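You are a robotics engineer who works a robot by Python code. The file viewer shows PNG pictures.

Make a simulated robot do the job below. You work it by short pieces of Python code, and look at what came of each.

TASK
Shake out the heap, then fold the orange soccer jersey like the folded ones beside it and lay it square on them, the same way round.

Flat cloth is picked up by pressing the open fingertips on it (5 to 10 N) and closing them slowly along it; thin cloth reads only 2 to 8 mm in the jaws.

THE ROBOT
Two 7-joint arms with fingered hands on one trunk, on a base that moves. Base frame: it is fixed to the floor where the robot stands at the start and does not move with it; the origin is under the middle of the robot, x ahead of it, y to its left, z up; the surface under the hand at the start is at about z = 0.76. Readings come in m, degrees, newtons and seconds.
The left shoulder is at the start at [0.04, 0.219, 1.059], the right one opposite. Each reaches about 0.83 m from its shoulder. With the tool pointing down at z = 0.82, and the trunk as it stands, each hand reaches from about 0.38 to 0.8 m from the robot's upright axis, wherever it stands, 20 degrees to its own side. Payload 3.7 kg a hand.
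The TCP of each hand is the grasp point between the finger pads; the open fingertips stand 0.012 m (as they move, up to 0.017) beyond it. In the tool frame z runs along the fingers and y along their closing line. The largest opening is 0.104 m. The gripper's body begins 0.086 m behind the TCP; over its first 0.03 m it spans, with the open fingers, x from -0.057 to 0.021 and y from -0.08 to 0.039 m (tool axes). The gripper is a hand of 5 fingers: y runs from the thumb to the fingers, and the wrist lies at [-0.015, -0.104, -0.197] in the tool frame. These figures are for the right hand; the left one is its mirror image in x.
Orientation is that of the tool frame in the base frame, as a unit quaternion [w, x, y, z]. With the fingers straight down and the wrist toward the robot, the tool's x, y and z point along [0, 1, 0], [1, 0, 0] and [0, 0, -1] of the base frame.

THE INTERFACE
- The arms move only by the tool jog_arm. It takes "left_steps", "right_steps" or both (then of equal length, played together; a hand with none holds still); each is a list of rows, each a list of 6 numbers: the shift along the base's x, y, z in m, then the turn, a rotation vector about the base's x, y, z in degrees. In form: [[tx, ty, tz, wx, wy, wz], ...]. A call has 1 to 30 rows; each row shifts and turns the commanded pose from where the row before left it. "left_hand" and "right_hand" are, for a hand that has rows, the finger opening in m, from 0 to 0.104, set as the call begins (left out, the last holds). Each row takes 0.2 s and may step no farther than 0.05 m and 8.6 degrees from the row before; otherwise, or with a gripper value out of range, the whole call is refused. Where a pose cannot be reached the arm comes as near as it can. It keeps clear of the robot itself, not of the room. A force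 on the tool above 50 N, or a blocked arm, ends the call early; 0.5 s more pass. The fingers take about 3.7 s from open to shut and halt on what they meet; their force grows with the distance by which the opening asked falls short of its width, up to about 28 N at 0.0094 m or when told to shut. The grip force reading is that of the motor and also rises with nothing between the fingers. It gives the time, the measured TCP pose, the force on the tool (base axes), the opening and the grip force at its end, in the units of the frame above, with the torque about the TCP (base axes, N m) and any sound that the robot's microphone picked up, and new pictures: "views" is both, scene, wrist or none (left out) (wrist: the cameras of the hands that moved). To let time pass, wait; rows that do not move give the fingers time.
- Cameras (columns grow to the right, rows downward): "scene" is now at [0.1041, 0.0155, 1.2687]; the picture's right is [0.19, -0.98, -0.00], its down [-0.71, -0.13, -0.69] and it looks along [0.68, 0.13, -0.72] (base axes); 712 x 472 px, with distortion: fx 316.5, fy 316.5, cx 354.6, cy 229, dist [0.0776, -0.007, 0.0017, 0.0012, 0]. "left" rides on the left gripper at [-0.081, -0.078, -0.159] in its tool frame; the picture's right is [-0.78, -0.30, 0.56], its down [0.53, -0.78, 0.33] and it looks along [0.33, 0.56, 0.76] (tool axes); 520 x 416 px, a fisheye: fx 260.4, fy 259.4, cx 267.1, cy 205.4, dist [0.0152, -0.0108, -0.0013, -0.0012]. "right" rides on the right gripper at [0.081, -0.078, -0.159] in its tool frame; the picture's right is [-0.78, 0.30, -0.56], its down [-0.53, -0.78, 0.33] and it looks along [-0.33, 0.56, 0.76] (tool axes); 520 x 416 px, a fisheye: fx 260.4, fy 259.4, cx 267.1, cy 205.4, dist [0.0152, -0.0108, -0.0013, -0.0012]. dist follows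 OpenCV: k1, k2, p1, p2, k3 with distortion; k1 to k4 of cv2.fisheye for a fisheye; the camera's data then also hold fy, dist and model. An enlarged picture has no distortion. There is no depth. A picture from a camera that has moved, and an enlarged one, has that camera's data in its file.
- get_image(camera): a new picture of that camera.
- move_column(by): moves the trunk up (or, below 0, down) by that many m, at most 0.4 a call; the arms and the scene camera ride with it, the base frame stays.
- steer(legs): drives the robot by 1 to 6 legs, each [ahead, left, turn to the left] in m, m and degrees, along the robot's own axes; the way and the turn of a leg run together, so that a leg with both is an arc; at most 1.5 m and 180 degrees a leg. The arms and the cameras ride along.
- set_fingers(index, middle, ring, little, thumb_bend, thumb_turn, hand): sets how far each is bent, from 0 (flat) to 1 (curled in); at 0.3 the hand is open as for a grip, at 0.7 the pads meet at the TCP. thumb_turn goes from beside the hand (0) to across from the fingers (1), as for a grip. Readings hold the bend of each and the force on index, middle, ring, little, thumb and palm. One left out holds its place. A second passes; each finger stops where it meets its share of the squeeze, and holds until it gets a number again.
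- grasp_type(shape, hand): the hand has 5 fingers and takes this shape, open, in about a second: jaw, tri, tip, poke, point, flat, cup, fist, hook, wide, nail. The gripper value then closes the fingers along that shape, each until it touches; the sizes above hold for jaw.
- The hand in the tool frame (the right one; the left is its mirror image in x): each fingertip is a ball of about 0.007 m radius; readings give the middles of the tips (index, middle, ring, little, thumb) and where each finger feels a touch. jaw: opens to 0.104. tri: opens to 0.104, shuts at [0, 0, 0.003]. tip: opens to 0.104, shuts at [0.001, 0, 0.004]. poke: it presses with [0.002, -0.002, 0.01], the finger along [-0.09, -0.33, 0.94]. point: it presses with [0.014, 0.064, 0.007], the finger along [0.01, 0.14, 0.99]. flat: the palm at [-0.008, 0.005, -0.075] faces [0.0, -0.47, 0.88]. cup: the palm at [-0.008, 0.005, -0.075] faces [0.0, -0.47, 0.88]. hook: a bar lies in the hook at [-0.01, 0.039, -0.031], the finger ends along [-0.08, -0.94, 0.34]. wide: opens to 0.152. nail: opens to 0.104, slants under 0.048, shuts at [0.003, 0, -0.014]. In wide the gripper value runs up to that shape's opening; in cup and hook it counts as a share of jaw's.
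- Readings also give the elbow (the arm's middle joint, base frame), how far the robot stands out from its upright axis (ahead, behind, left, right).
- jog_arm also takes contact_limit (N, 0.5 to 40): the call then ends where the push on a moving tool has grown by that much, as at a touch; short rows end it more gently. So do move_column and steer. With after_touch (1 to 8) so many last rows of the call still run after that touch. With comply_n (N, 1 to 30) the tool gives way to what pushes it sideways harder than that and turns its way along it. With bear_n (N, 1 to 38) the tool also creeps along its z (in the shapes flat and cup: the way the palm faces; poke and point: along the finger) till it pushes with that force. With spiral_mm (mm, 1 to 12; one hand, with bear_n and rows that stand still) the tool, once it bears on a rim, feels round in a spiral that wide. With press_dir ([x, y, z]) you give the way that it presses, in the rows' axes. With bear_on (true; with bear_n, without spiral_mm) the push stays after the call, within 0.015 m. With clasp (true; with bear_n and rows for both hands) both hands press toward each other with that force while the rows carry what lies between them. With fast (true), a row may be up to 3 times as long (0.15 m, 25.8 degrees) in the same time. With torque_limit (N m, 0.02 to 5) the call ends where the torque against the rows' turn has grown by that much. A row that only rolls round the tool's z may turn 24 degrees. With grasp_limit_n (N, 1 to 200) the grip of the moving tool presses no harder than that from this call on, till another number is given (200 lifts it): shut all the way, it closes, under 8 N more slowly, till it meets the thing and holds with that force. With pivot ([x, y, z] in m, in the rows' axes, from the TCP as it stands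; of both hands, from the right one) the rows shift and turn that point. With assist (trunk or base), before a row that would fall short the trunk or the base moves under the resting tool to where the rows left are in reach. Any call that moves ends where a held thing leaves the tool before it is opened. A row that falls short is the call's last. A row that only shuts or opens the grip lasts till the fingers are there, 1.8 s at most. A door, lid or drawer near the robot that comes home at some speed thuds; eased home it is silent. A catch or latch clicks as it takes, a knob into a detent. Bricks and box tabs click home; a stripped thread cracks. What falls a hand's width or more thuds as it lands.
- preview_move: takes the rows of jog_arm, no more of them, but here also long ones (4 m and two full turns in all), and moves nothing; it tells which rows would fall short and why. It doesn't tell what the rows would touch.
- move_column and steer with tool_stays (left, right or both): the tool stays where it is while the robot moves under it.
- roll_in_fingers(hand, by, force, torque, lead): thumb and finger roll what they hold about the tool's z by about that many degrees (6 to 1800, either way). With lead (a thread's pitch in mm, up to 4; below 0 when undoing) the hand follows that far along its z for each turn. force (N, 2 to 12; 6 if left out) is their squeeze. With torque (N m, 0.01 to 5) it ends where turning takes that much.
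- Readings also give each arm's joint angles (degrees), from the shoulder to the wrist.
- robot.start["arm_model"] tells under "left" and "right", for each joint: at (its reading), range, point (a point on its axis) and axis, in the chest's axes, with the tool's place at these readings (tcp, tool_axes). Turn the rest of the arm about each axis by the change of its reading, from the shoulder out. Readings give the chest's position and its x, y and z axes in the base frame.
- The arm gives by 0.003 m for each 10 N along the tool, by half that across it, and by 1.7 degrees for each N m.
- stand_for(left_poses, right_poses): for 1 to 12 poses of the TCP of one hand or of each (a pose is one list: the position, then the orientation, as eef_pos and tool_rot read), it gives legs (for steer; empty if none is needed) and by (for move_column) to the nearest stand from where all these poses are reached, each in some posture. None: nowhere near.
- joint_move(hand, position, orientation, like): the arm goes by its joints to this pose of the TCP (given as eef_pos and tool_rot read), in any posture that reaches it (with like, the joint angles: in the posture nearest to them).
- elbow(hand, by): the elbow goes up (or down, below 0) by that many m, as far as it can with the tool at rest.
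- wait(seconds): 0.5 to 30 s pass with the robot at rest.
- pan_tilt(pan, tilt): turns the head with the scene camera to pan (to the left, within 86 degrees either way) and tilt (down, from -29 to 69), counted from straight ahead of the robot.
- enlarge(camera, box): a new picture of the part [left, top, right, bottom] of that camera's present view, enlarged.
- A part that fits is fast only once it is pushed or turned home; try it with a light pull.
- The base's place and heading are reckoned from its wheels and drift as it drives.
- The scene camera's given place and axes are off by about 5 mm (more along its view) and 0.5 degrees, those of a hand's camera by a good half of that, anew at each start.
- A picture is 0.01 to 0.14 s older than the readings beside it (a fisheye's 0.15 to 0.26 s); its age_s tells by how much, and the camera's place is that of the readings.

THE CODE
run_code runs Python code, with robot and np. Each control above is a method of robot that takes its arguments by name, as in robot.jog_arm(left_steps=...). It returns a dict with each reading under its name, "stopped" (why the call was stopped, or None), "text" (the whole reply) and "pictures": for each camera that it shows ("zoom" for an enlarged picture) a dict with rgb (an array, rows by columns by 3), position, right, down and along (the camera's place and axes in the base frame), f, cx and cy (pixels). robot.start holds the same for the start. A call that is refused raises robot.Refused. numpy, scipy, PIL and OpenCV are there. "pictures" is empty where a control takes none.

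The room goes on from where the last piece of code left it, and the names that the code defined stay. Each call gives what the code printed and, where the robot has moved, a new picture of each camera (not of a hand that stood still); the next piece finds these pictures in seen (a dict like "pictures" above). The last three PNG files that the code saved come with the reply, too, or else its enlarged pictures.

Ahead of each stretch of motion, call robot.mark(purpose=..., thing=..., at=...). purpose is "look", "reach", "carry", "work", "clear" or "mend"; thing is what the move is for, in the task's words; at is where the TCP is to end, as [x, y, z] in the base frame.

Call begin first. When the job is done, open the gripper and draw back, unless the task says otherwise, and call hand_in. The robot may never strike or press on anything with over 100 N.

Request:
begin()

```text
The code runs in /workdir/runs/start0.
t: 0.0
left_eef_pos: [0.5336, 0.2216, 1.0026]
left_tool_rot: [-0.003, 0.709, 0.705, 0.0]
left_ft_force: [0.0, 0.0, 0.0]
left_wrist_torque: [0.0, 0.0, 0.0]
left_grip_width: 0.1037
left_finger_force: 0.0
left_shape: jaw
left_bend: [0.3, 0.3, 0.3, 0.3, 0.3, 0.97]
left_finger forces: [0.0, 0.0, 0.1, 0.1, 0.0, 0.0]
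left_fingertips: [[-0.0062, 0.0576, 0.0036], [0.0115, 0.059, 0.004], [0.0276, 0.0598, 0.0003], [0.043, 0.0573, -0.0188], [-0.0004, -0.0591, 0.0018]]
left_joint angles: [85.2, 45.9, -55.8, 102.5, 63.3, -97.1, 46.0]
left_elbow: [0.2731, 0.4349, 1.051]
right_eef_pos: [0.52, -0.2459, 1.0498]
right_tool_rot: [-0.001, 0.708, 0.707, -0.002]
right_ft_force: [0.0, 0.0, 0.0]
right_wrist_torque: [0.0, 0.0, 0.0]
right_grip_width: 0.1037
right_finger_force: 0.1
right_shape: jaw
right_bend: [0.3, 0.3, 0.3, 0.3, 0.3, 0.97]
right_finger forces: [0.1, 0.0, 0.0, 0.0, 0.1, 0.1]
right_fingertips: [[0.0058, 0.0583, 0.003], [-0.0113, 0.0588, 0.0036], [-0.0277, 0.0588, -0.0001], [-0.0425, 0.0572, -0.0186], [-0.0005, -0.0595, 0.0018]]
right_joint angles: [96.2, 50.0, -61.6, 100.5, -108.4, 97.2, -135.5]
right_elbow: [0.2551, -0.4509, 1.092]
trunk travel left (down, up): [-0.296, 0.175]
robot x, y, heading: [-0.0011, 0.0021, -0.1]
stands out: [0.61, 0.4, 0.51, 0.53]
chest position: [0.0022, -0.0002, 1.0586]
chest axes: [[1.0, 0.0, -0.002], [0.0, 1.0, 0.0001], [0.002, -0.0001, 1.0]]
head pan, tilt: [10.8, 45.9]
at 0 s; pictures: scene, right, left
```

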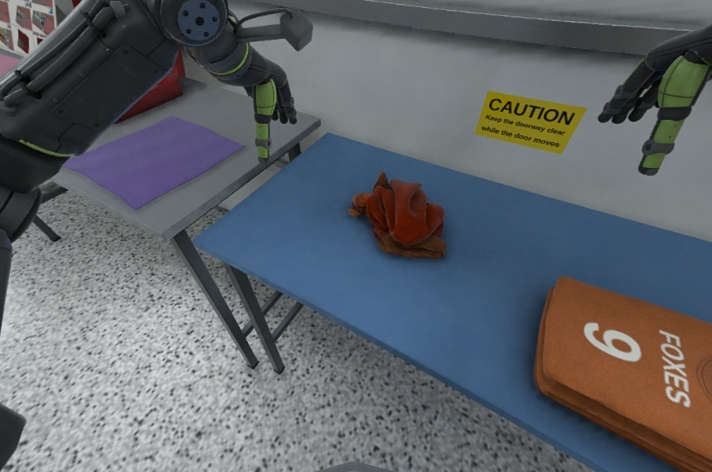

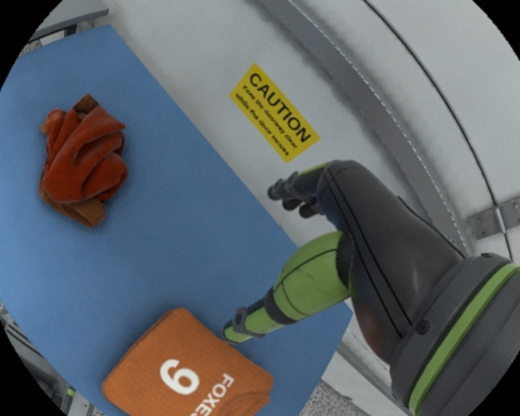

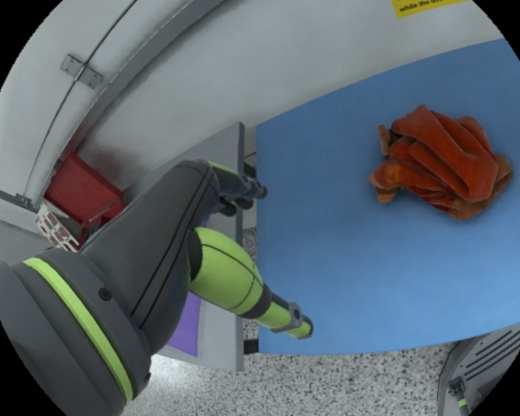

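```python
import os
print(robot.start.keys())
for k,v in robot.start['pictures'].items():
    print(k,{a:b for a,b in v.items() if a!='rgb'})
print(robot.start['arm_model'])
print([m for m in dir(robot) if not m.startswith('_')])
print(os.listdir('.'))
r=robot.enlarge(camera='scene',box=[320,150,480,280])
r2=robot.enlarge(camera='scene',box=[500,260,712,472])
r3=robot.enlarge(camera='right',box=[80,280,300,416])
```

```text
dict_keys(['stopped', 'text', 't', 'left_eef_pos', 'left_tool_rot', 'left_ft_force', 'left_wrist_torque', 'left_grip_width', 'left_finger_force', 'left_shape', 'left_bend', 'left_finger forces', 'left_fingertips', 'left_joint angles', 'left_elbow', 'right_eef_pos', 'right_tool_rot', 'right_ft_force', 'right_wrist_torque', 'right_grip_width', 'right_finger_force', 'right_shape', 'right_bend', 'right_finger forces', 'right_fingertips', 'right_joint angles', 'right_elbow', 'trunk travel left (down, up)', 'robot x, y, heading', 'stands out', 'chest position', 'chest axes', 'head pan, tilt', 'pictures', 'arm_model'])
scene {'position': array([0.1041, 0.0155, 1.2687]), 'right': array([ 1.877e-01, -9.822e-01, -5.000e-04]), 'down': array([-0.7065, -0.1347, -0.6948]), 'along': array([ 0.6824,  0.1307, -0.7192]), 'f': 316.5, 'cx': 354.6, 'cy': 229.0, 'fy': 316.5, 'dist': array([ 0.0776, -0.007 ,  0.0017,  0.0012,  0.    ]), 'model': 'radial', 'age_s': 0.027}
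right {'position': array([ 0.4426, -0.1646,  1.2091]), 'right': array([ 0.2971, -0.7758,  0.5568]), 'down': array([-0.7791, -0.534 , -0.3283]), 'along': array([ 0.552 , -0.3362, -0.763 ]), 'f': 260.4, 'cx': 267.1, 'cy': 205.4, 'fy': 259.4, 'dist': array([ 0.0152, -0.0108, -0.0013, -0.0012]), 'model': 'fisheye', 'age_s': 0.205}
left {'position': array([0.456 , 0.141 , 1.1619]), 'right': array([-0.3026, -0.7724, -0.5585]), 'down': array([-0.7756,  0.5401, -0.3268]), 'along': array([ 0.5541,  0.3343, -0.7624]), 'f': 260.4, 'cx': 267.1, 'cy': 205.4, 'fy': 259.4, 'dist': array([ 0.0152, -0.0108, -0.0013, -0.0012]), 'model': 'fisheye', 'age_s': 0.162}
{'left': {'at': [85.21, 45.86, -55.81, 102.54, 63.28, -97.13, 46.01], 'range': [[-66.0, 170.0], [-23.0, 147.0], [-147.0, 147.0], [2.0, 144.0], [-164.0, 164.0], [-115.0, 115.0], [-172.0, 172.0]], 'point': [[0.0379, 0.1507, 0.0007], [0.0379, 0.2192, 0.0006], [0.104, 0.2875, -0.0048], [0.2708, 0.4354, -0.0072], [0.3313, 0.3796, 0.0419], [0.4252, 0.2366, 0.1438], [0.4583, 0.2366, 0.0999]], 'axis': [[0.0, -1.0, 0.0001], [0.0816, 0.0001, 0.9967], [-0.694, -0.7177, 0.0569], [0.3345, -0.3914, -0.8573], [-0.4716, 0.7181, -0.5118], [-0.5784, -0.69, -0.4351], [-0.6019, 0.001, 0.7985]], 'slides': [False, False, False, False, False, False, False], 'tcp': [0.5296, 0.2216, -0.0535], 'tool_axes': [[0.0056, 1.0, 0.003], [1.0, -0.0056, 0.0001], [0.0002, 0.003, -1.0]]}, 'right': {'at': [96.23, 50.02, -61.64, 100.53, -108.37, 97.22, -135.47], 'range': [[-66.0, 170.0], [-23.0, 147.0], [-147.0, 147.0], [2.0, 144.0], [-164.0, 164.0], [-115.0, 115.0], [-172.0, 172.0]], 'point': [[0.0379, -0.1505, 0.0007], [0.0379, -0.2191, 0.0007], [0.0987, -0.292, 0.0074], [0.2528, -0.4508, 0.0342], [0.3136, -0.3986, 0.0867], [0.4113, -0.26, 0.1911], [0.4444, -0.2602,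 0.1472]], 'axis': [[0.0, -1.0, 0.0001], [0.1105, -0.0001, -0.9939], [0.6386, -0.7662, 0.0711], [-0.459, -0.3052, 0.8344], [0.4904, 0.696, 0.5244], [-0.5583, 0.713, -0.4241], [0.6022, -0.0034, -0.7984]], 'slides': [False, False, False, False, False, False, False], 'tcp': [0.5158, -0.2457, -0.0061], 'tool_axes': [[0.0021, 1.0, -0.0026], [1.0, -0.0021, 0.0004], [0.0004, -0.0026, -1.0]]}}
['Refused', 'start']
['now.json', '.link', '.new', '.mark', '.shown', 'printed.txt', 'pics']
at 0 s; pictures: 002_zoom.png, 003_zoom.png, 004_zoom.png
```

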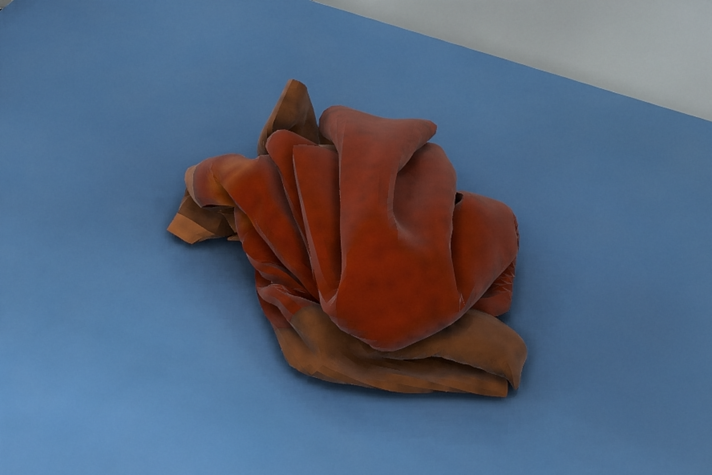

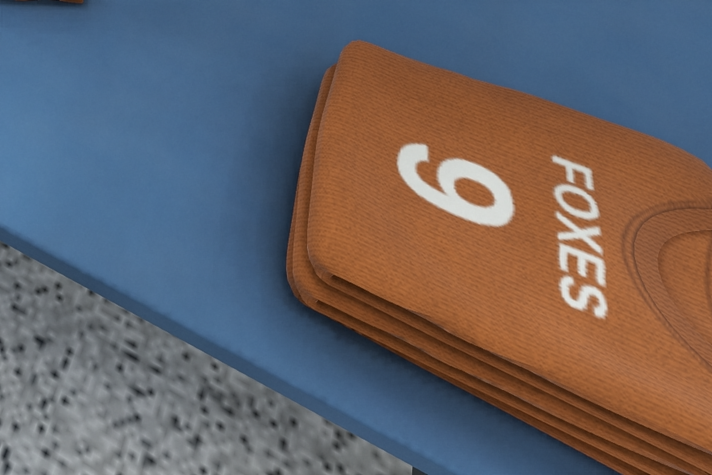

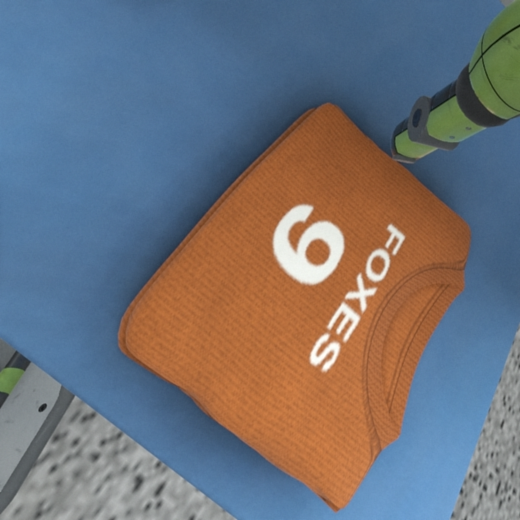

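```python
import cv2, numpy as np
from PIL import Image, ImageDraw
from scipy.spatial.transform import Rotation as R
np.set_printoptions(precision=4,suppress=True,linewidth=160)
def Kof(p): return np.array([[p['f'],0,p['cx']],[0,p.get('fy',p['f']),p['cy']],[0,0,1.]])
def Rof(p): return np.stack([p['right'],p['down'],p['along']],1)
def ray(p,uv):
    uv=np.array(uv,float).reshape(-1,1,2)
    K=Kof(p); m=p.get('model')
    if m=='fisheye': n=cv2.fisheye.undistortPoints(uv,K,np.array(p['dist'],float))
    elif m=='radial': n=cv2.undistortPoints(uv,K,np.array(p['dist'],float))
    else: n=cv2.undistortPoints(uv,K,np.zeros(5))
    n=n.reshape(-1,2); d=np.c_[n,np.ones(len(n))]@Rof(p).T
    return d/np.linalg.norm(d,axis=1,keepdims=True)
def onz(p,uv,z):
    d=ray(p,uv); o=np.array(p['position'])
    t=(z-o[2])/d[:,2]
    return (o+d*t[:,None]).squeeze()
def proj(p,P):
    P=np.array(P,float).reshape(-1,3); c=(P-p['position'])@Rof(p)
    K=Kof(p); m=p.get('model')
    if m=='fisheye':
        r=np.hypot(c[:,0],c[:,1]); th=np.arctan2(r,c[:,2]); k=p['dist']
        td=th*(1+k[0]*th**2+k[1]*th**4+k[2]*th**6+k[3]*th**8)
        s=td/np.maximum(r,1e-9)
        return np.c_[K[0,0]*c[:,0]*s+K[0,2],K[1,1]*c[:,1]*s+K[1,2]].squeeze()
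    x=c[:,0]/c[:,2]; y=c[:,1]/c[:,2]
    if m=='radial':
        k1,k2,p1,p2,k3=p['dist']; r2=x*x+y*y; f=1+k1*r2+k2*r2*r2+k3*r2**3
        bad=(r2>4.5)|(c[:,2]<=0)
        x,y=x*f+2*p1*x*y+p2*(r2+2*x*x), y*f+p1*(r2+2*y*y)+2*p2*x*y
        x=np.where(bad,-100,x)
    return np.c_[K[0,0]*x+K[0,2],K[1,1]*y+K[1,2]].squeeze()
def tri(*obs):
    A=np.zeros((3,3));b=np.zeros(3);L=[]
    for p,uv in obs:
        d=ray(p,uv)[0];o=np.array(p['position']);M=np.eye(3)-np.outer(d,d);A+=M;b+=M@o;L.append((M,o))
    X=np.linalg.solve(A,b)
    return X,[round(float(np.linalg.norm(M@(X-o))),4) for M,o in L]
def ortho(p,z,xr=(0.25,0.85),yr=(-0.65,0.45),res=0.001,name=None,grid=0.05):
    xs=np.arange(xr[1],xr[0],-res); ys=np.arange(yr[1],yr[0],-res)
    X,Y=np.meshgrid(xs,ys,indexing='ij')
    uv=proj(p,np.c_[X.ravel(),Y.ravel(),np.full(X.size,z)]).reshape(X.shape+(2,)).astype(np.float32)
    im=cv2.remap(np.ascontiguousarray(p['rgb']),uv[...,0],uv[...,1],cv2.INTER_CUBIC)
    raw=im.copy()
    if name:
        ov=im.copy()
        for x in np.arange(np.ceil(xr[0]/grid)*grid,xr[1],grid):
            v=int(round((xr[1]-x)/res)); cv2.line(ov,(0,v),(im.shape[1],v),(255,255,255),1)
        for y in np.arange(np.ceil(yr[0]/grid)*grid,yr[1],grid):
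            u=int(round((yr[1]-y)/res)); cv2.line(ov,(u,0),(u,im.shape[0]),(255,255,255),1)
        im=cv2.addWeighted(im,0.8,ov,0.2,0)
        for x in np.arange(np.ceil(xr[0]/grid)*grid,xr[1],grid):
            v=int(round((xr[1]-x)/res)); cv2.putText(im,'%.2f'%x,(2,v-2),0,0.38,(255,255,0),1)
        for y in np.arange(np.ceil(yr[0]/grid)*grid,yr[1],grid):
            u=int(round((yr[1]-y)/res)); cv2.putText(im,'%.2f'%y,(u+1,11),0,0.38,(255,255,0),1)
        Image.fromarray(im).save(name)
    return raw
S0=robot.start['pictures']
robot.mark(purpose='look',thing='folded jerseys',at=[0.52,-0.2459,1.0498])
r=robot.pan_tilt(pan=-20,tilt=50)
S1=r['pictures']['scene']
print({a:b for a,b in S1.items() if a!='rgb'})
ortho(S1,0.76,name='o1.png',yr=(-0.75,0.45));
```

```text
{'position': array([ 0.097 , -0.0274,  1.2629]), 'right': array([-0.3433, -0.9392,  0.0006]), 'down': array([-0.7201,  0.2628, -0.6422]), 'along': array([ 0.603 , -0.2209, -0.7665]), 'f': 316.5, 'cx': 354.6, 'cy': 229.0, 'fy': 316.5, 'dist': array([ 0.0776, -0.007 ,  0.0017,  0.0012,  0.    ]), 'model': 'radial', 'age_s': 0.024}
at 1 s; pictures: scene, o1.png
```

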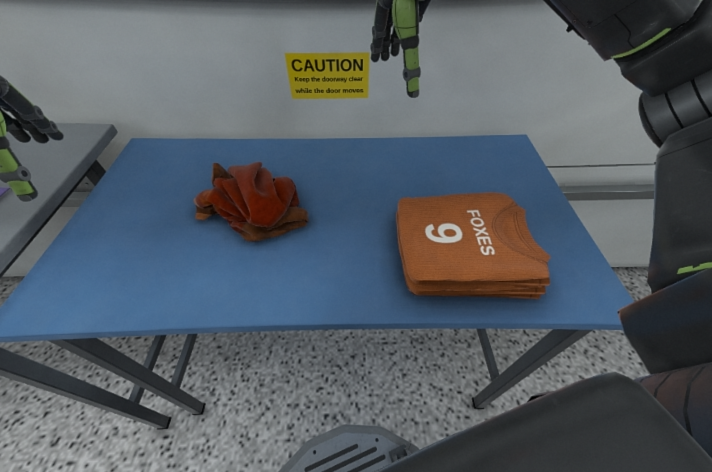

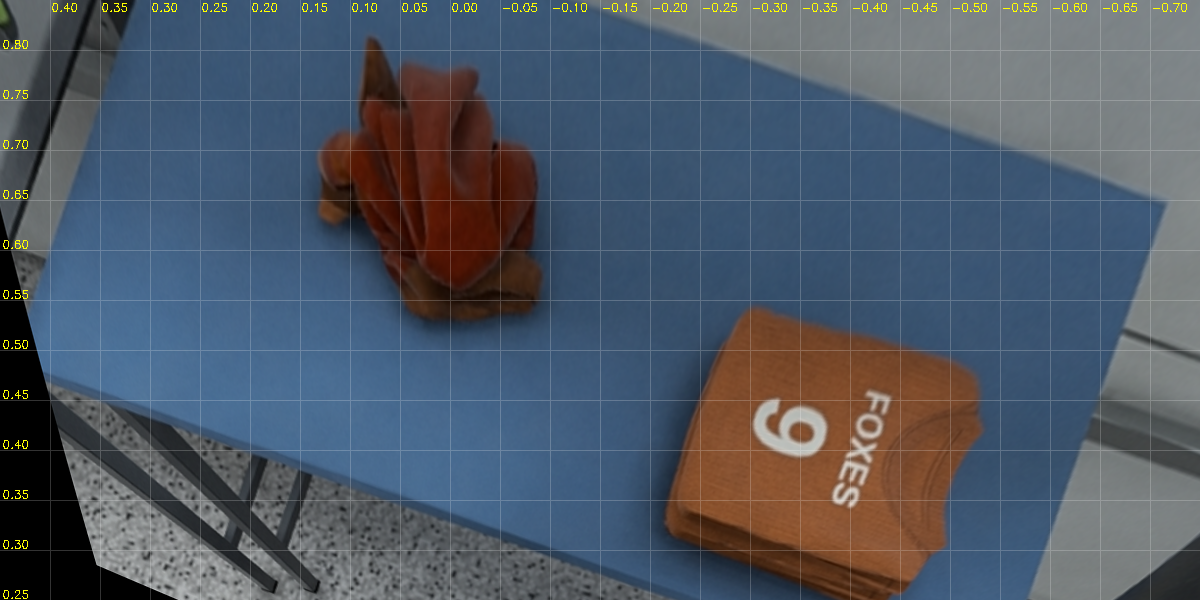

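```python
za=robot.enlarge(camera='scene',box=[380,180,570,310])['pictures']['zoom']
zb=robot.enlarge(camera='scene',box=[390,250,480,310])['pictures']['zoom']
zc=robot.enlarge(camera='scene',box=[475,245,565,305])['pictures']['zoom']
print({a:b for a,b in za.items() if a!='rgb'})
```

```text
{'position': array([ 0.097 , -0.0274,  1.2629]), 'right': array([-0.3433, -0.9392,  0.0006]), 'down': array([-0.7201,  0.2628, -0.6422]), 'along': array([ 0.603 , -0.2209, -0.7665]), 'f': 1161.5, 'cx': -72.3, 'cy': 179.3, 'age_s': 0.024}
at 1 s; pictures: 007_zoom.png, 008_zoom.png, 009_zoom.png
```

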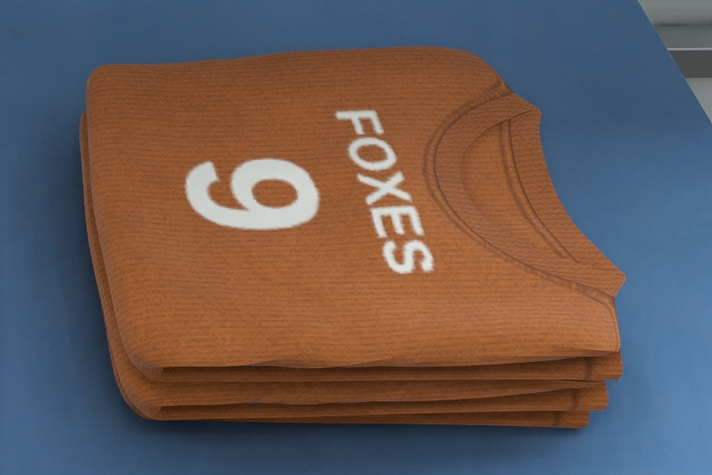

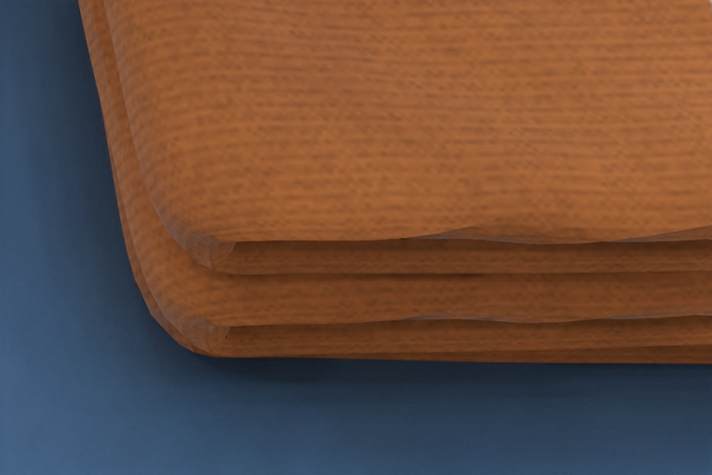

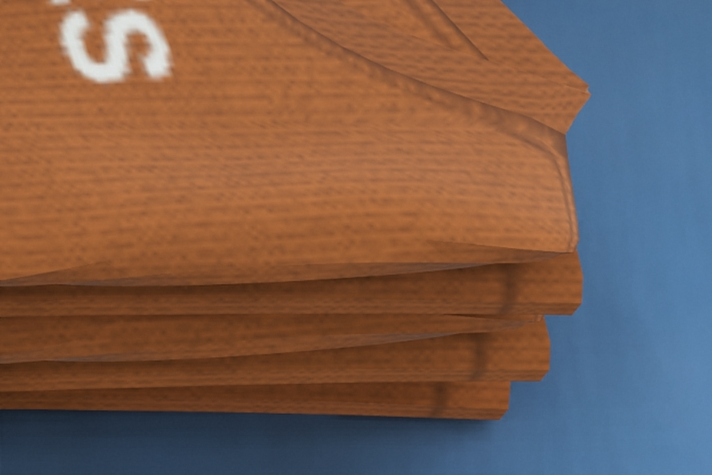

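```python
ha=robot.enlarge(camera='scene',box=[185,150,325,250])['pictures']['zoom']
hb=robot.enlarge(camera='left',box=[360,85,520,235])['pictures']['zoom']
hc=robot.enlarge(camera='right',box=[15,85,165,235])['pictures']['zoom']
```

```text
at 1 s; pictures: 010_zoom.png, 011_zoom.png, 012_zoom.png
```

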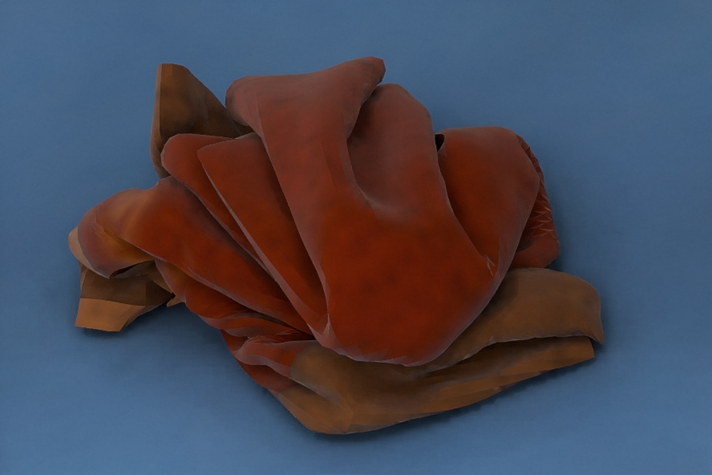

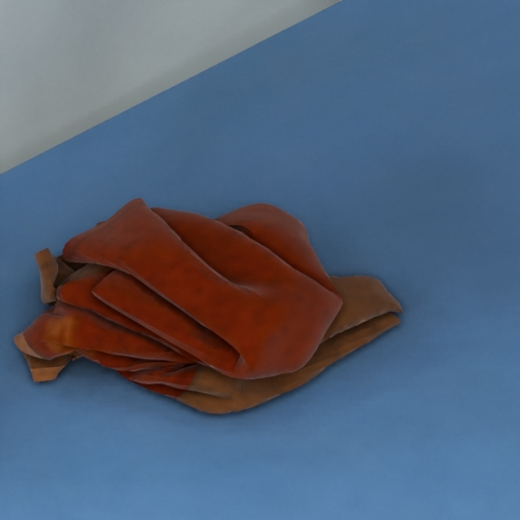

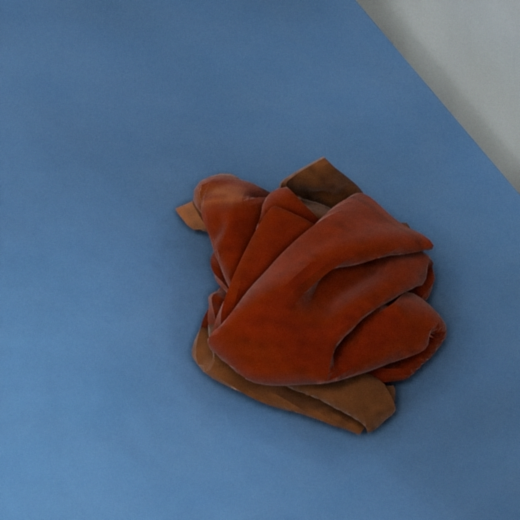

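```python
sc0=S0['scene'];L0=S0['left'];R0=S0['right']
print('table far-left corner',tri((sc0,(328,133)),(S1,(132,139)),(L0,(257,126)),(R0,(110,25))))
print('table far-right',tri((S1,(527,135)),(R0,(353,310))))
print('table near-left',tri((sc0,(194,241)),(L0,(259,353))))
for n,p,uv in [('FL',S1,(132,139)),('FR',S1,(527,135)),('NL',sc0,(194,241)),('near1',S1,(0,338)),('near2',S1,(300,325)),('near3',S1,(600,325)),('right1',S1,(630,298))]:
    print(n,onz(p,uv,0.76))
zr=r3['pictures']['zoom']; zs=r2['pictures']['zoom']; zh=r['pictures'].get('zoom')
# stack points
print('F top',tri((za,(336,112)),(zr,(390,224)),(zs,(553,156))))
print('9 tail',tri((za,(209,160)),(zr,(312,207)),(zs,(426,145))))
print('collar tip near',tri((za,(626,277)),(zr,(399,438))))
print('collar tip far',tri((za,(540,111)),(zr,(464,288))))
print('shoulder near',tri((za,(620,349)),(zr,(340,510))))
print('heap peak',tri((ha,(381,60)),(hb,(138,199)),(hc,(432,245))))
print('heap peak2',tri((ha,(198,151)),(hb,(93,293))))
print('heap tip right',tri((ha,(593,356)),(hb,(399,321)),(hc,(362,433))))
print('heap tip left',tri((ha,(76,326)),(hb,(34,381)),(hc,(176,209))))
print('heap tip far',tri((ha,(160,65)),(hb,(37,253)),(hc,(323,158))))
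```

```text
table far-left corner (array([0.9748, 0.2645, 0.7584]), [0.0057, 0.0031, 0.0031, 0.0065])
table far-right (array([ 0.6447, -0.7157,  0.7566]), [0.003, 0.003])
table near-left (array([0.4856, 0.434 , 0.7645]), [0.0013, 0.0013])
FL [0.9781 0.266  0.76  ]
FR [ 0.6428 -0.716   0.76  ]
NL [0.4886 0.4361 0.76  ]
near1 [0.4759 0.4066 0.76  ]
near2 [ 0.3305 -0.0177  0.76  ]
near3 [ 0.172  -0.4709  0.76  ]
right1 [ 0.1934 -0.5543  0.76  ]
F top (array([ 0.4099, -0.3658,  0.8269]), [0.0004, 0.0017, 0.0018])
9 tail (array([ 0.4043, -0.2896,  0.8252]), [0.0007, 0.002, 0.0019])
collar tip near (array([ 0.2789, -0.4418,  0.819 ]), [0.0009, 0.0009])
collar tip far (array([ 0.3793, -0.4726,  0.8203]), [0.0005, 0.0005])
shoulder near (array([ 0.2457, -0.4035,  0.8268]), [0.0003, 0.0003])
heap peak (array([ 0.7008, -0.0277,  0.8098]), [0.0047, 0.0033, 0.0034])
heap peak2 (array([0.6306, 0.0562, 0.8398]), [0.0033, 0.0033])
heap tip right (array([ 0.5281, -0.0812,  0.7651]), [0.0036, 0.0031, 0.0033])
heap tip left (array([0.6208, 0.1282, 0.7676]), [0.0034, 0.0023, 0.0036])
heap tip far (array([0.6967, 0.0648, 0.8355]), [0.0043, 0.0028, 0.0034])
at 1 s; pictures: none, as the robot has not moved
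```

```python
def bright(rgb,g=0.7):
    return (255*(rgb/255.)**g).astype(np.uint8)
def zoom(cam,box):
    return robot.enlarge(camera=cam,box=[int(b) for b in box])['pictures']['zoom']
def sheet(ims,name,g=0.7,cols=2):
    h=max(i.shape[0] for i in ims);w=max(i.shape[1] for i in ims)
    rows=(len(ims)+cols-1)//cols
    out=np.zeros((h*rows,w*cols,3),np.uint8)
    for k,i in enumerate(ims):
        out[(k//cols)*h:(k//cols)*h+i.shape[0],(k%cols)*w:(k%cols)*w+i.shape[1]]=bright(i,g)
    Image.fromarray(out).save(name)
a=zoom('scene',[190,155,260,230]); b=zoom('scene',[250,170,320,245])
c=zoom('left',[362,115,432,210]); d=zoom('right',[35,88,125,150]); e=zoom('right',[55,160,135,232]); f=zoom('left',[440,140,519,225])
sheet([a['rgb'],b['rgb']],'a.png',0.6); sheet([c['rgb'],d['rgb'],e['rgb'],f['rgb']],'b.png',0.6)
ortho(S1,0.826,xr=(0.2,0.55),yr=(-0.55,-0.15),res=0.0005,name='o2.png');
```

```text
at 1 s; pictures: a.png, b.png, o2.png
```

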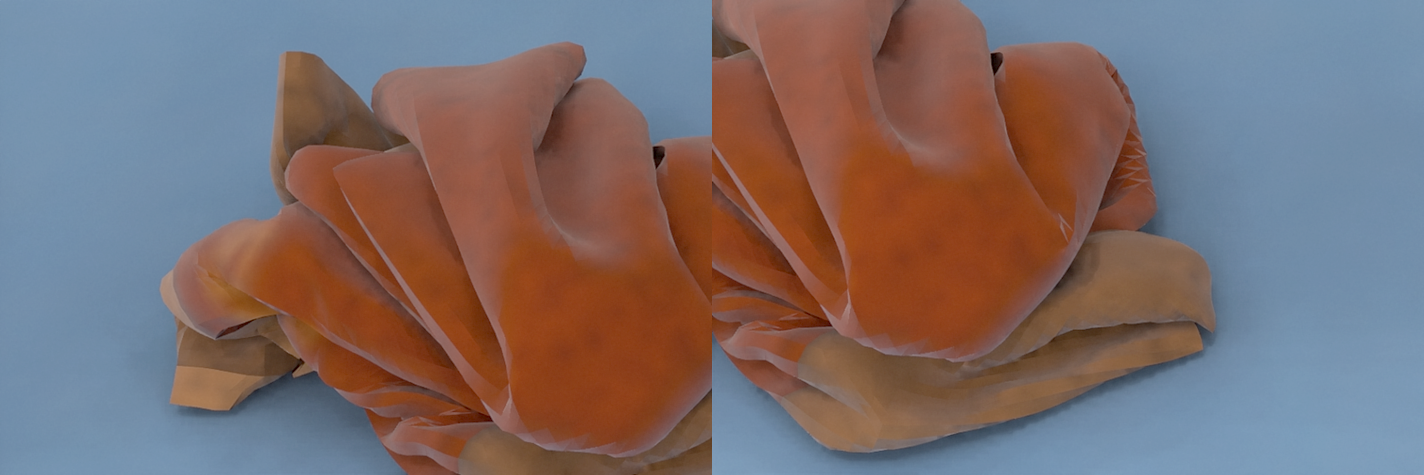

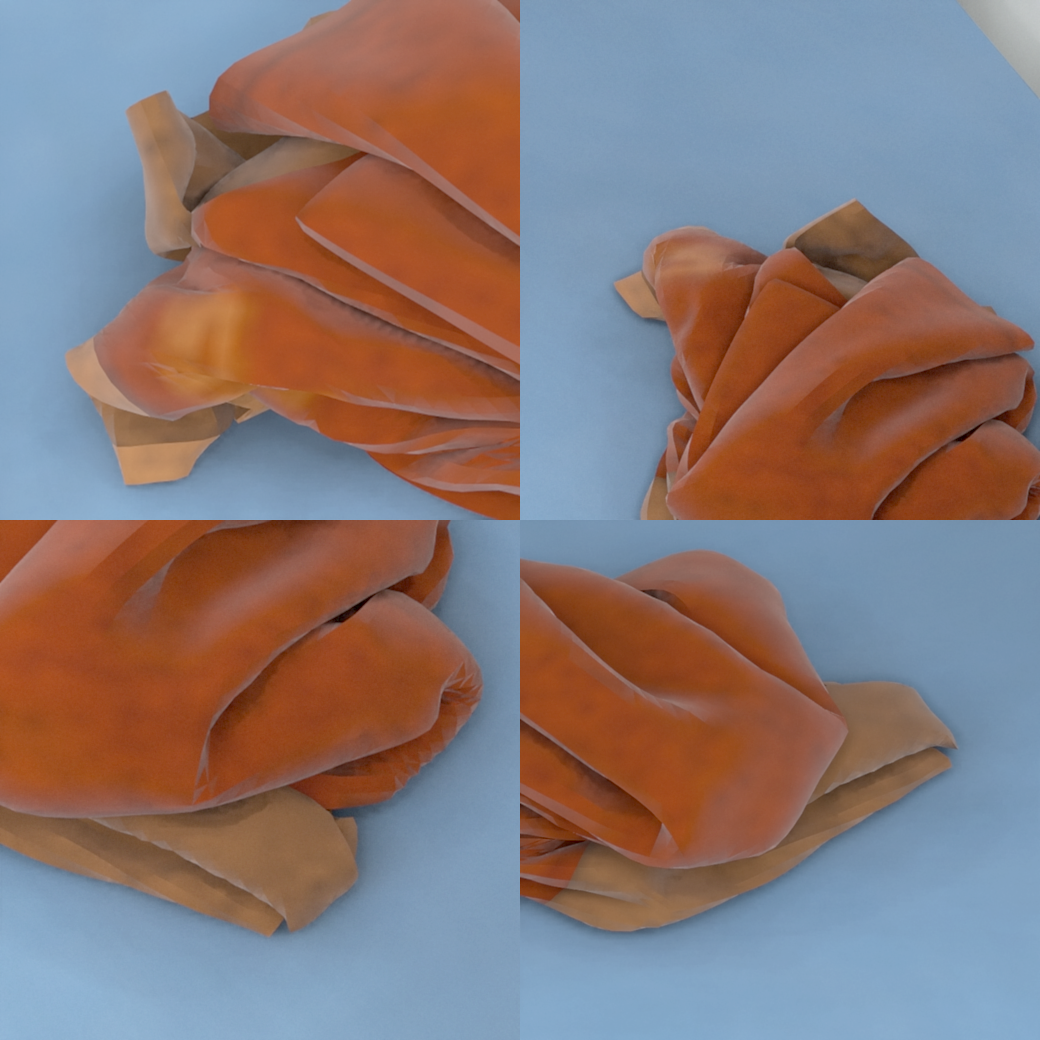

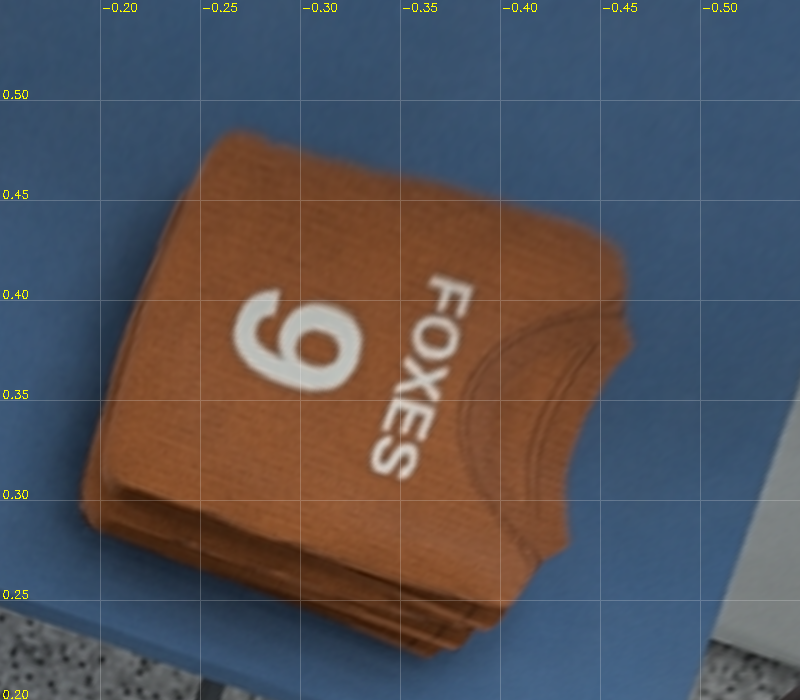

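```python
TH=np.radians(-19.0)
U=np.array([np.cos(TH),np.sin(TH),0]);V=np.array([-np.sin(TH),np.cos(TH),0]);Z=np.array([0,0,1.])
RT=np.stack([U,V,Z],1)
def T(p): return np.array(p)@RT      # base -> table axes
def B(p): return np.array(p)@RT.T    # table -> base
for n,p,uv,z in [('foot1',S1,(165,428),0),('foot2',S1,(198,412),0),('footR',S1,(478,407),0),('foot1',sc0,(252,366),0),('foot2',sc0,(279,371),0),('base',S1,(350,425),0.25),('base',S1,(350,425),0.15),('greycorner',sc0,(165,235),0.76),('greyfar',sc0,(320,119),0.76),('greyfoot',sc0,(52,240),0)]:
    print(n,T(onz(p,uv,z)))
print('grey far',tri((sc0,(320,119)),(S1,(115,124)),(L0,(241,122))))
print('sign',T(tri((sc0,(488,91)),(S1,(285,53)),(R0,(255,64)))[0]),T(tri((sc0,(561,153)),(S1,(368,98)),(R0,(287,162)))[0]))
print('base top',tri((sc0,(355,463)),(S1,(350,425))))
def orthoT(p,z,ur=(0.25,0.9),vr=(-0.5,0.62),res=0.001,name=None,grid=0.05,g=0.75,pts=()):
    us=np.arange(ur[1],ur[0],-res); vs=np.arange(vr[1],vr[0],-res)
    X,Y=np.meshgrid(us,vs,indexing='ij')
    uv=proj(p,B(np.c_[X.ravel(),Y.ravel(),np.full(X.size,z)])).reshape(X.shape+(2,)).astype(np.float32)
    im=cv2.remap(np.ascontiguousarray(p['rgb']),uv[...,0],uv[...,1],cv2.INTER_CUBIC)
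    raw=im.copy()
    if name:
        im=bright(im,g); ov=im.copy()
        gu=np.arange(np.ceil(ur[0]/grid)*grid,ur[1],grid); gv=np.arange(np.ceil(vr[0]/grid)*grid,vr[1],grid)
        for x in gu:
            v=int(round((ur[1]-x)/res)); cv2.line(ov,(0,v),(im.shape[1],v),(255,255,255),1)
        for y in gv:
            u=int(round((vr[1]-y)/res)); cv2.line(ov,(u,0),(u,im.shape[0]),(255,255,255),1)
        im=cv2.addWeighted(im,0.8,ov,0.2,0)
        for x in gu:
            v=int(round((ur[1]-x)/res)); cv2.putText(im,'%.2f'%x,(2,v-2),0,0.38,(255,255,0),1)
        for y in gv:
            u=int(round((vr[1]-y)/res)); cv2.putText(im,'%.2f'%y,(u+1,11),0,0.38,(255,255,0),1)
        for q in pts:
            cv2.circle(im,(int(round((vr[1]-q[1])/res)),int(round((ur[1]-q[0])/res))),4,(0,255,0),1)
        Image.fromarray(im).save(name)
    return raw
orthoT(S1,0.76,name='o1.png');
orthoT(za,0.825,ur=(0.3,0.6),vr=(-0.36,-0.04),res=0.0004,name='o2.png');
# features
print('near sleeve seam',[T(x) if i==0 else x for i,x in enumerate(tri((a,(470,428)),(f,(64,324))))])
print('far sleeve tip',[T(x) if i==0 else x for i,x in enumerate(tri((a,(281,53)),(c,(127,105))))])
print('far sleeve tip2',[T(x) if i==0 else x for i,x in enumerate(tri((a,(314,54)),(c,(166,92)),(d,(336,200))))])
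print('far sleeve low',[T(x) if i==0 else x for i,x in enumerate(tri((a,(272,170)),(c,(146,243)),(d,(266,238))))])
print('collar tip',[T(x) if i==0 else x for i,x in enumerate(tri((a,(170,404)),(c,(125,484)),(d,(95,283))))])
print('collar up',[T(x) if i==0 else x for i,x in enumerate(tri((a,(162,280)),(c,(66,353))))])
print('cuff',[T(x) if i==0 else x for i,x in enumerate(tri((b,(490,350)),(f,(430,246)),(e,(272,415))))])
```

```text
foot1 [0.3146 0.6278 0.    ]
foot2 [0.3544 0.5357 0.    ]
footR [ 0.3489 -0.4259  0.    ]
foot1 [0.3196 0.6372 0.    ]
foot2 [0.3556 0.5342 0.    ]
base [0.2602 0.0148 0.25  ]
base [0.276  0.0157 0.15  ]
greycorner [0.3024 0.6377 0.76  ]
greyfar [0.9037 0.6459 0.76  ]
greyfoot [0.3207 1.9671 0.    ]
grey far (array([0.9354, 0.2718, 0.8267]), [0.0046, 0.0063, 0.003])
sign [0.894  0.1505 0.9493] [ 0.8897 -0.0424  0.8483]
base top (array([ 0.0106, -0.0016,  1.8632]), [0.0048, 0.0048])
near sleeve seam [array([0.512 , 0.212 , 0.7968]), [0.0008, 0.0008]]
far sleeve tip [array([0.6364, 0.2901, 0.8392]), [0.0027, 0.0027]]
far sleeve tip2 [array([0.6344, 0.2791, 0.8406]), [0.003, 0.0028, 0.0007]]
far sleeve low [array([0.6076, 0.2949, 0.8099]), [0.0054, 0.0049, 0.0027]]
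collar tip [array([0.5454, 0.3237, 0.7672]), [0.0033, 0.0022, 0.0033]]
collar up [array([0.5851, 0.3308, 0.7894]), [0.0003, 0.0003]]
cuff [array([0.5248, 0.0953, 0.765 ]), [0.0036, 0.0032, 0.0032]]
at 1 s; pictures: o1.png, o2.png
```

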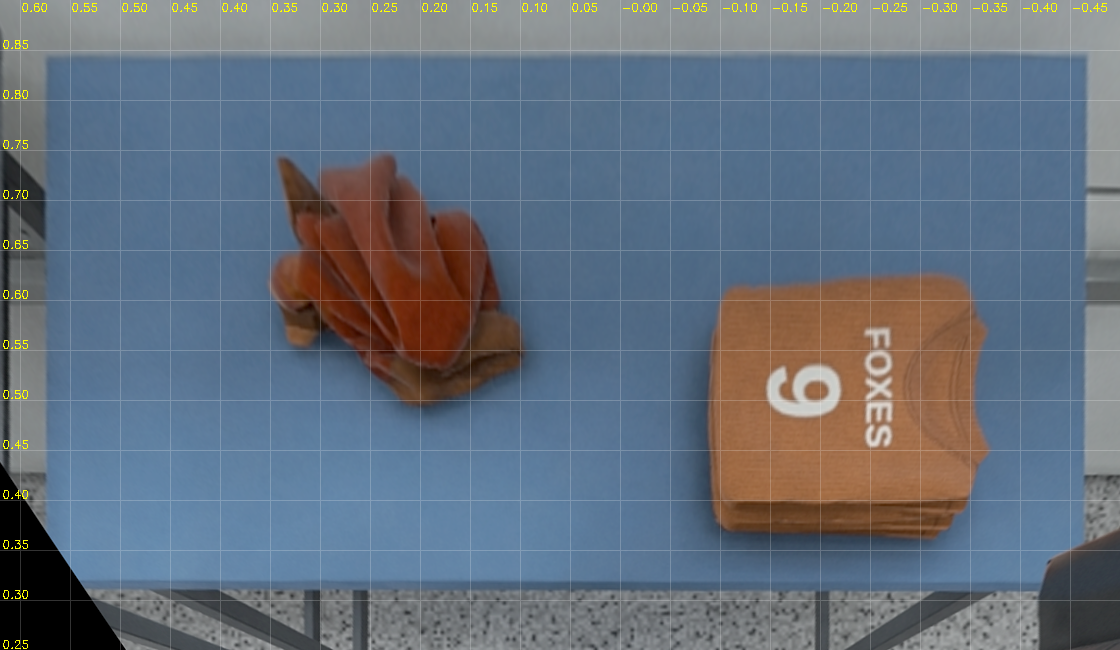

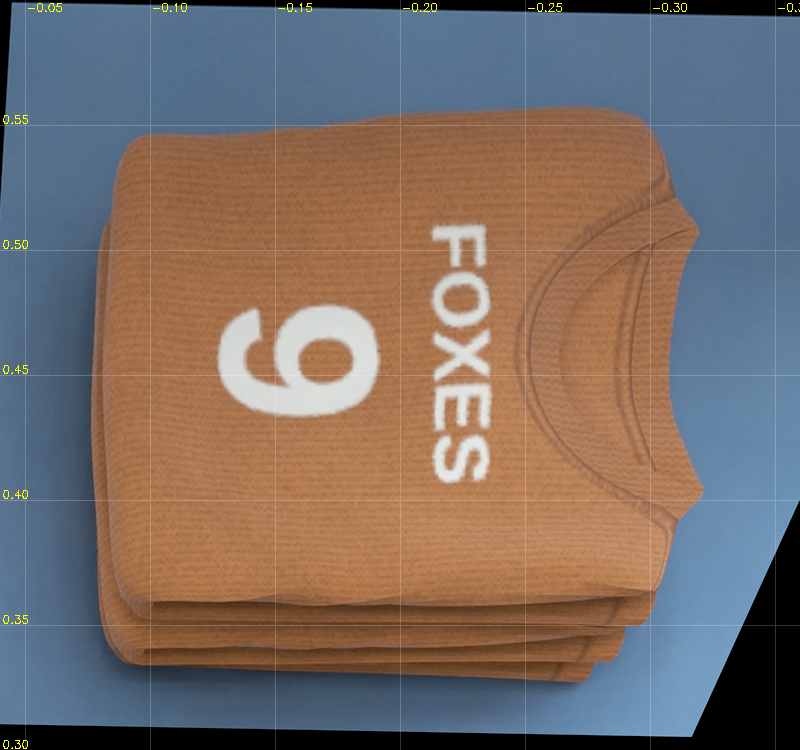

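```python
def leg_to(cur,tgt_xy,tgt_h):
    x,y,h=cur; th=np.radians(tgt_h-h); hr=np.radians(h)
    d=np.array([[np.cos(hr),np.sin(hr)],[-np.sin(hr),np.cos(hr)]])@(np.array(tgt_xy[:2])-[x,y])
    if abs(th)>1e-4:
        M=np.array([[np.sin(th),-(1-np.cos(th))],[1-np.cos(th),np.sin(th)]])/th
        d=np.linalg.solve(M,d)
    return [float(d[0]),float(d[1]),float(tgt_h-h)]
cur=r['robot x, y, heading']
leg=leg_to(cur,B([0,0.22,0]),-19); print(leg)
robot.mark(purpose='reach',thing='heap (orange soccer jersey)',at=list(map(float,B([0.53,0.44,1.0]))))
r=robot.steer(legs=[leg])
print(r['stopped'],r['robot x, y, heading'])
r=robot.pan_tilt(pan=0,tilt=47)
print(r['text'])
S2=r['pictures']['scene']
orthoT(S2,0.76,name='o1.png');
```

```text
[0.03772507619092654, 0.21610449258668335, -18.9]
None [0.0733, 0.2031, -18.8]
t: 4.7
left_eef_pos: [0.6493, 0.2402, 1.0027]
left_tool_rot: [-0.003, 0.815, 0.579, 0.0]
left_ft_force: [0.0, -0.2, 0.0]
left_wrist_torque: [0.03, 0.0, 0.01]
left_grip_width: 0.1037
left_finger_force: 0.0
left_shape: jaw
left_bend: [0.3, 0.3, 0.3, 0.3, 0.3, 0.97]
left_finger forces: [0.0, 0.0, 0.0, 0.0, 0.0, 0.0]
left_fingertips: [[-0.0062, 0.0576, 0.0036], [0.0115, 0.059, 0.004], [0.0276, 0.0598, 0.0003], [0.043, 0.0573, -0.0188], [-0.0004, -0.0591, 0.0018]]
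left_joint angles: [85.2, 45.8, -55.8, 102.5, 63.3, -97.2, 46.0]
left_elbow: [0.472, 0.527, 1.0511]
right_eef_pos: [0.485, -0.1972, 1.0502]
right_tool_rot: [-0.002, 0.814, 0.581, -0.002]
right_ft_force: [0.0, -0.3, -0.2]
right_wrist_torque: [0.05, -0.02, 0.03]
right_grip_width: 0.1037
right_finger_force: 0.0
right_shape: jaw
right_bend: [0.3, 0.3, 0.3, 0.3, 0.3, 0.97]
right_finger forces: [0.1, 0.1, 0.0, 0.1, 0.0, 0.0]
right_fingertips: [[0.0058, 0.0583, 0.003], [-0.0113, 0.0588, 0.0036], [-0.0277, 0.0588, -0.0001], [-0.0425, 0.0572, -0.0186], [-0.0005, -0.0595, 0.0018]]
right_joint angles: [96.3, 50.0, -61.6, 100.5, -108.3, 97.3, -135.5]
right_elbow: [0.168, -0.305, 1.092]
trunk travel left (down, up): [-0.296, 0.175]
robot x, y, heading: [0.0733, 0.2031, -18.8]
stands out: [0.61, 0.4, 0.51, 0.53]
chest position: [0.0748, 0.2029, 1.0587]
chest axes: [[0.946, -0.3242, -0.002], [0.3242, 0.946, 0.0001], [0.0018, -0.0007, 1.0]]
head pan, tilt: [0.1, 46.9]
at 5 s; pictures: scene, right, left, o1.png
```

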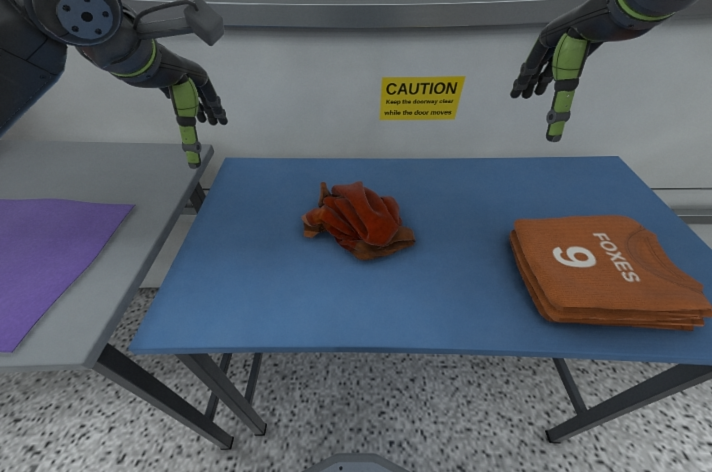

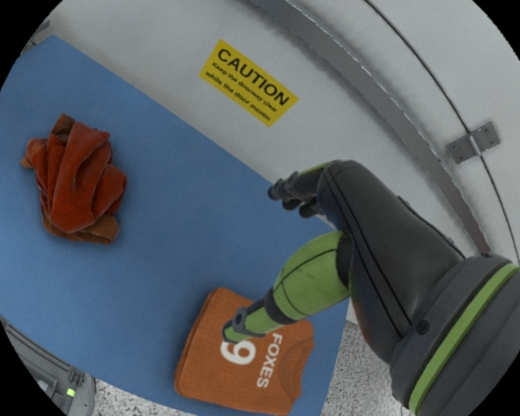

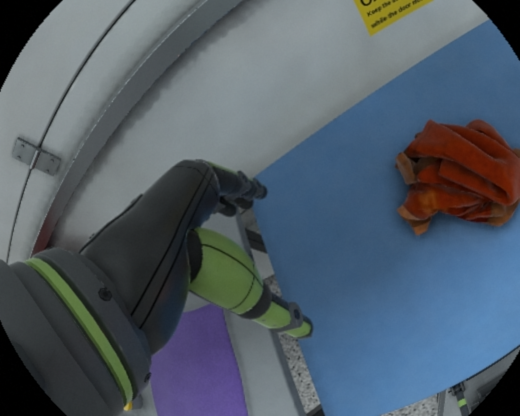

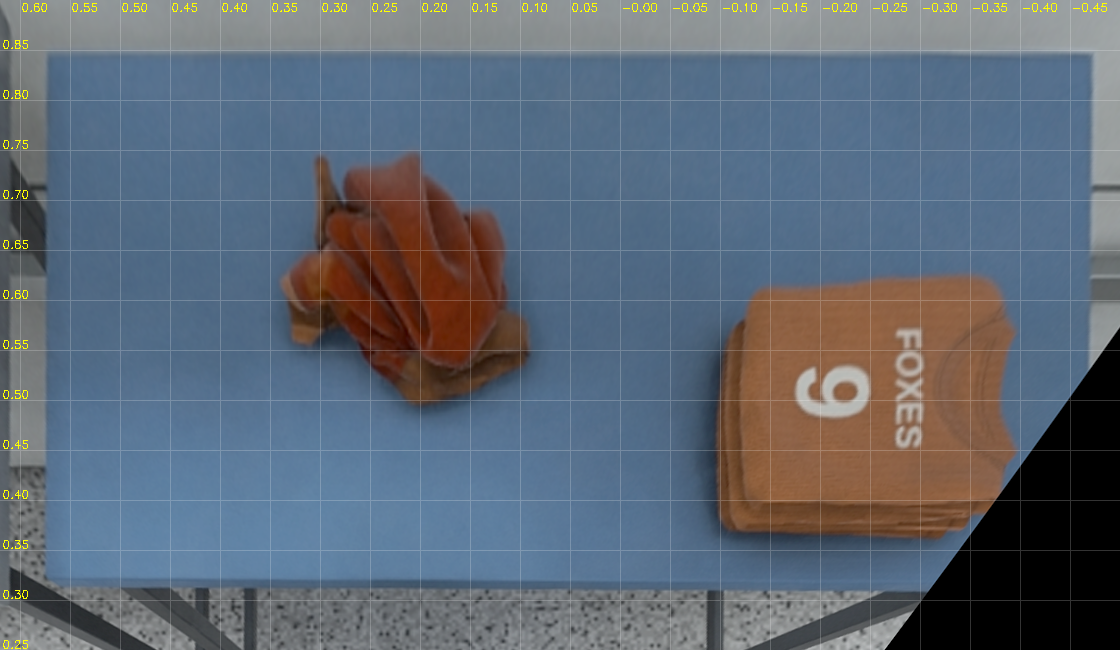

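```python
L2=seen['left'];R2=seen['right']
a2=zoom('scene',[298,175,368,245]); b2=zoom('scene',[335,205,420,265])
c2=zoom('left',[385,130,475,240]); d2=zoom('right',[15,105,105,185]); e2=zoom('right',[30,175,130,250]); f2=zoom('left',[430,150,519,240])
sheet([a2['rgb'],b2['rgb']],'a.png',0.6); sheet([c2['rgb'],d2['rgb'],e2['rgb'],f2['rgb']],'b.png',0.6)
def TT(*o):
    x,e=tri(*o); return T(x),e
print('grey far',TT((sc0,(320,119)),(S1,(115,124)),(S2,(213,145))))
print('grey near',TT((sc0,(165,235)),(S2,(88,365))))
print('rail', TT((R2,(472,143)),(R0,(497,222))))
```

```text
grey far (array([0.8282, 0.584 , 0.8084]), [0.0051, 0.0042, 0.0011])
grey near (array([0.2809, 0.5784, 0.8111]), [0.0005, 0.0005])
rail (array([ 0.9702, -0.4065,  1.1634]), [0.0022, 0.0022])
at 5 s; pictures: a.png, b.png
```

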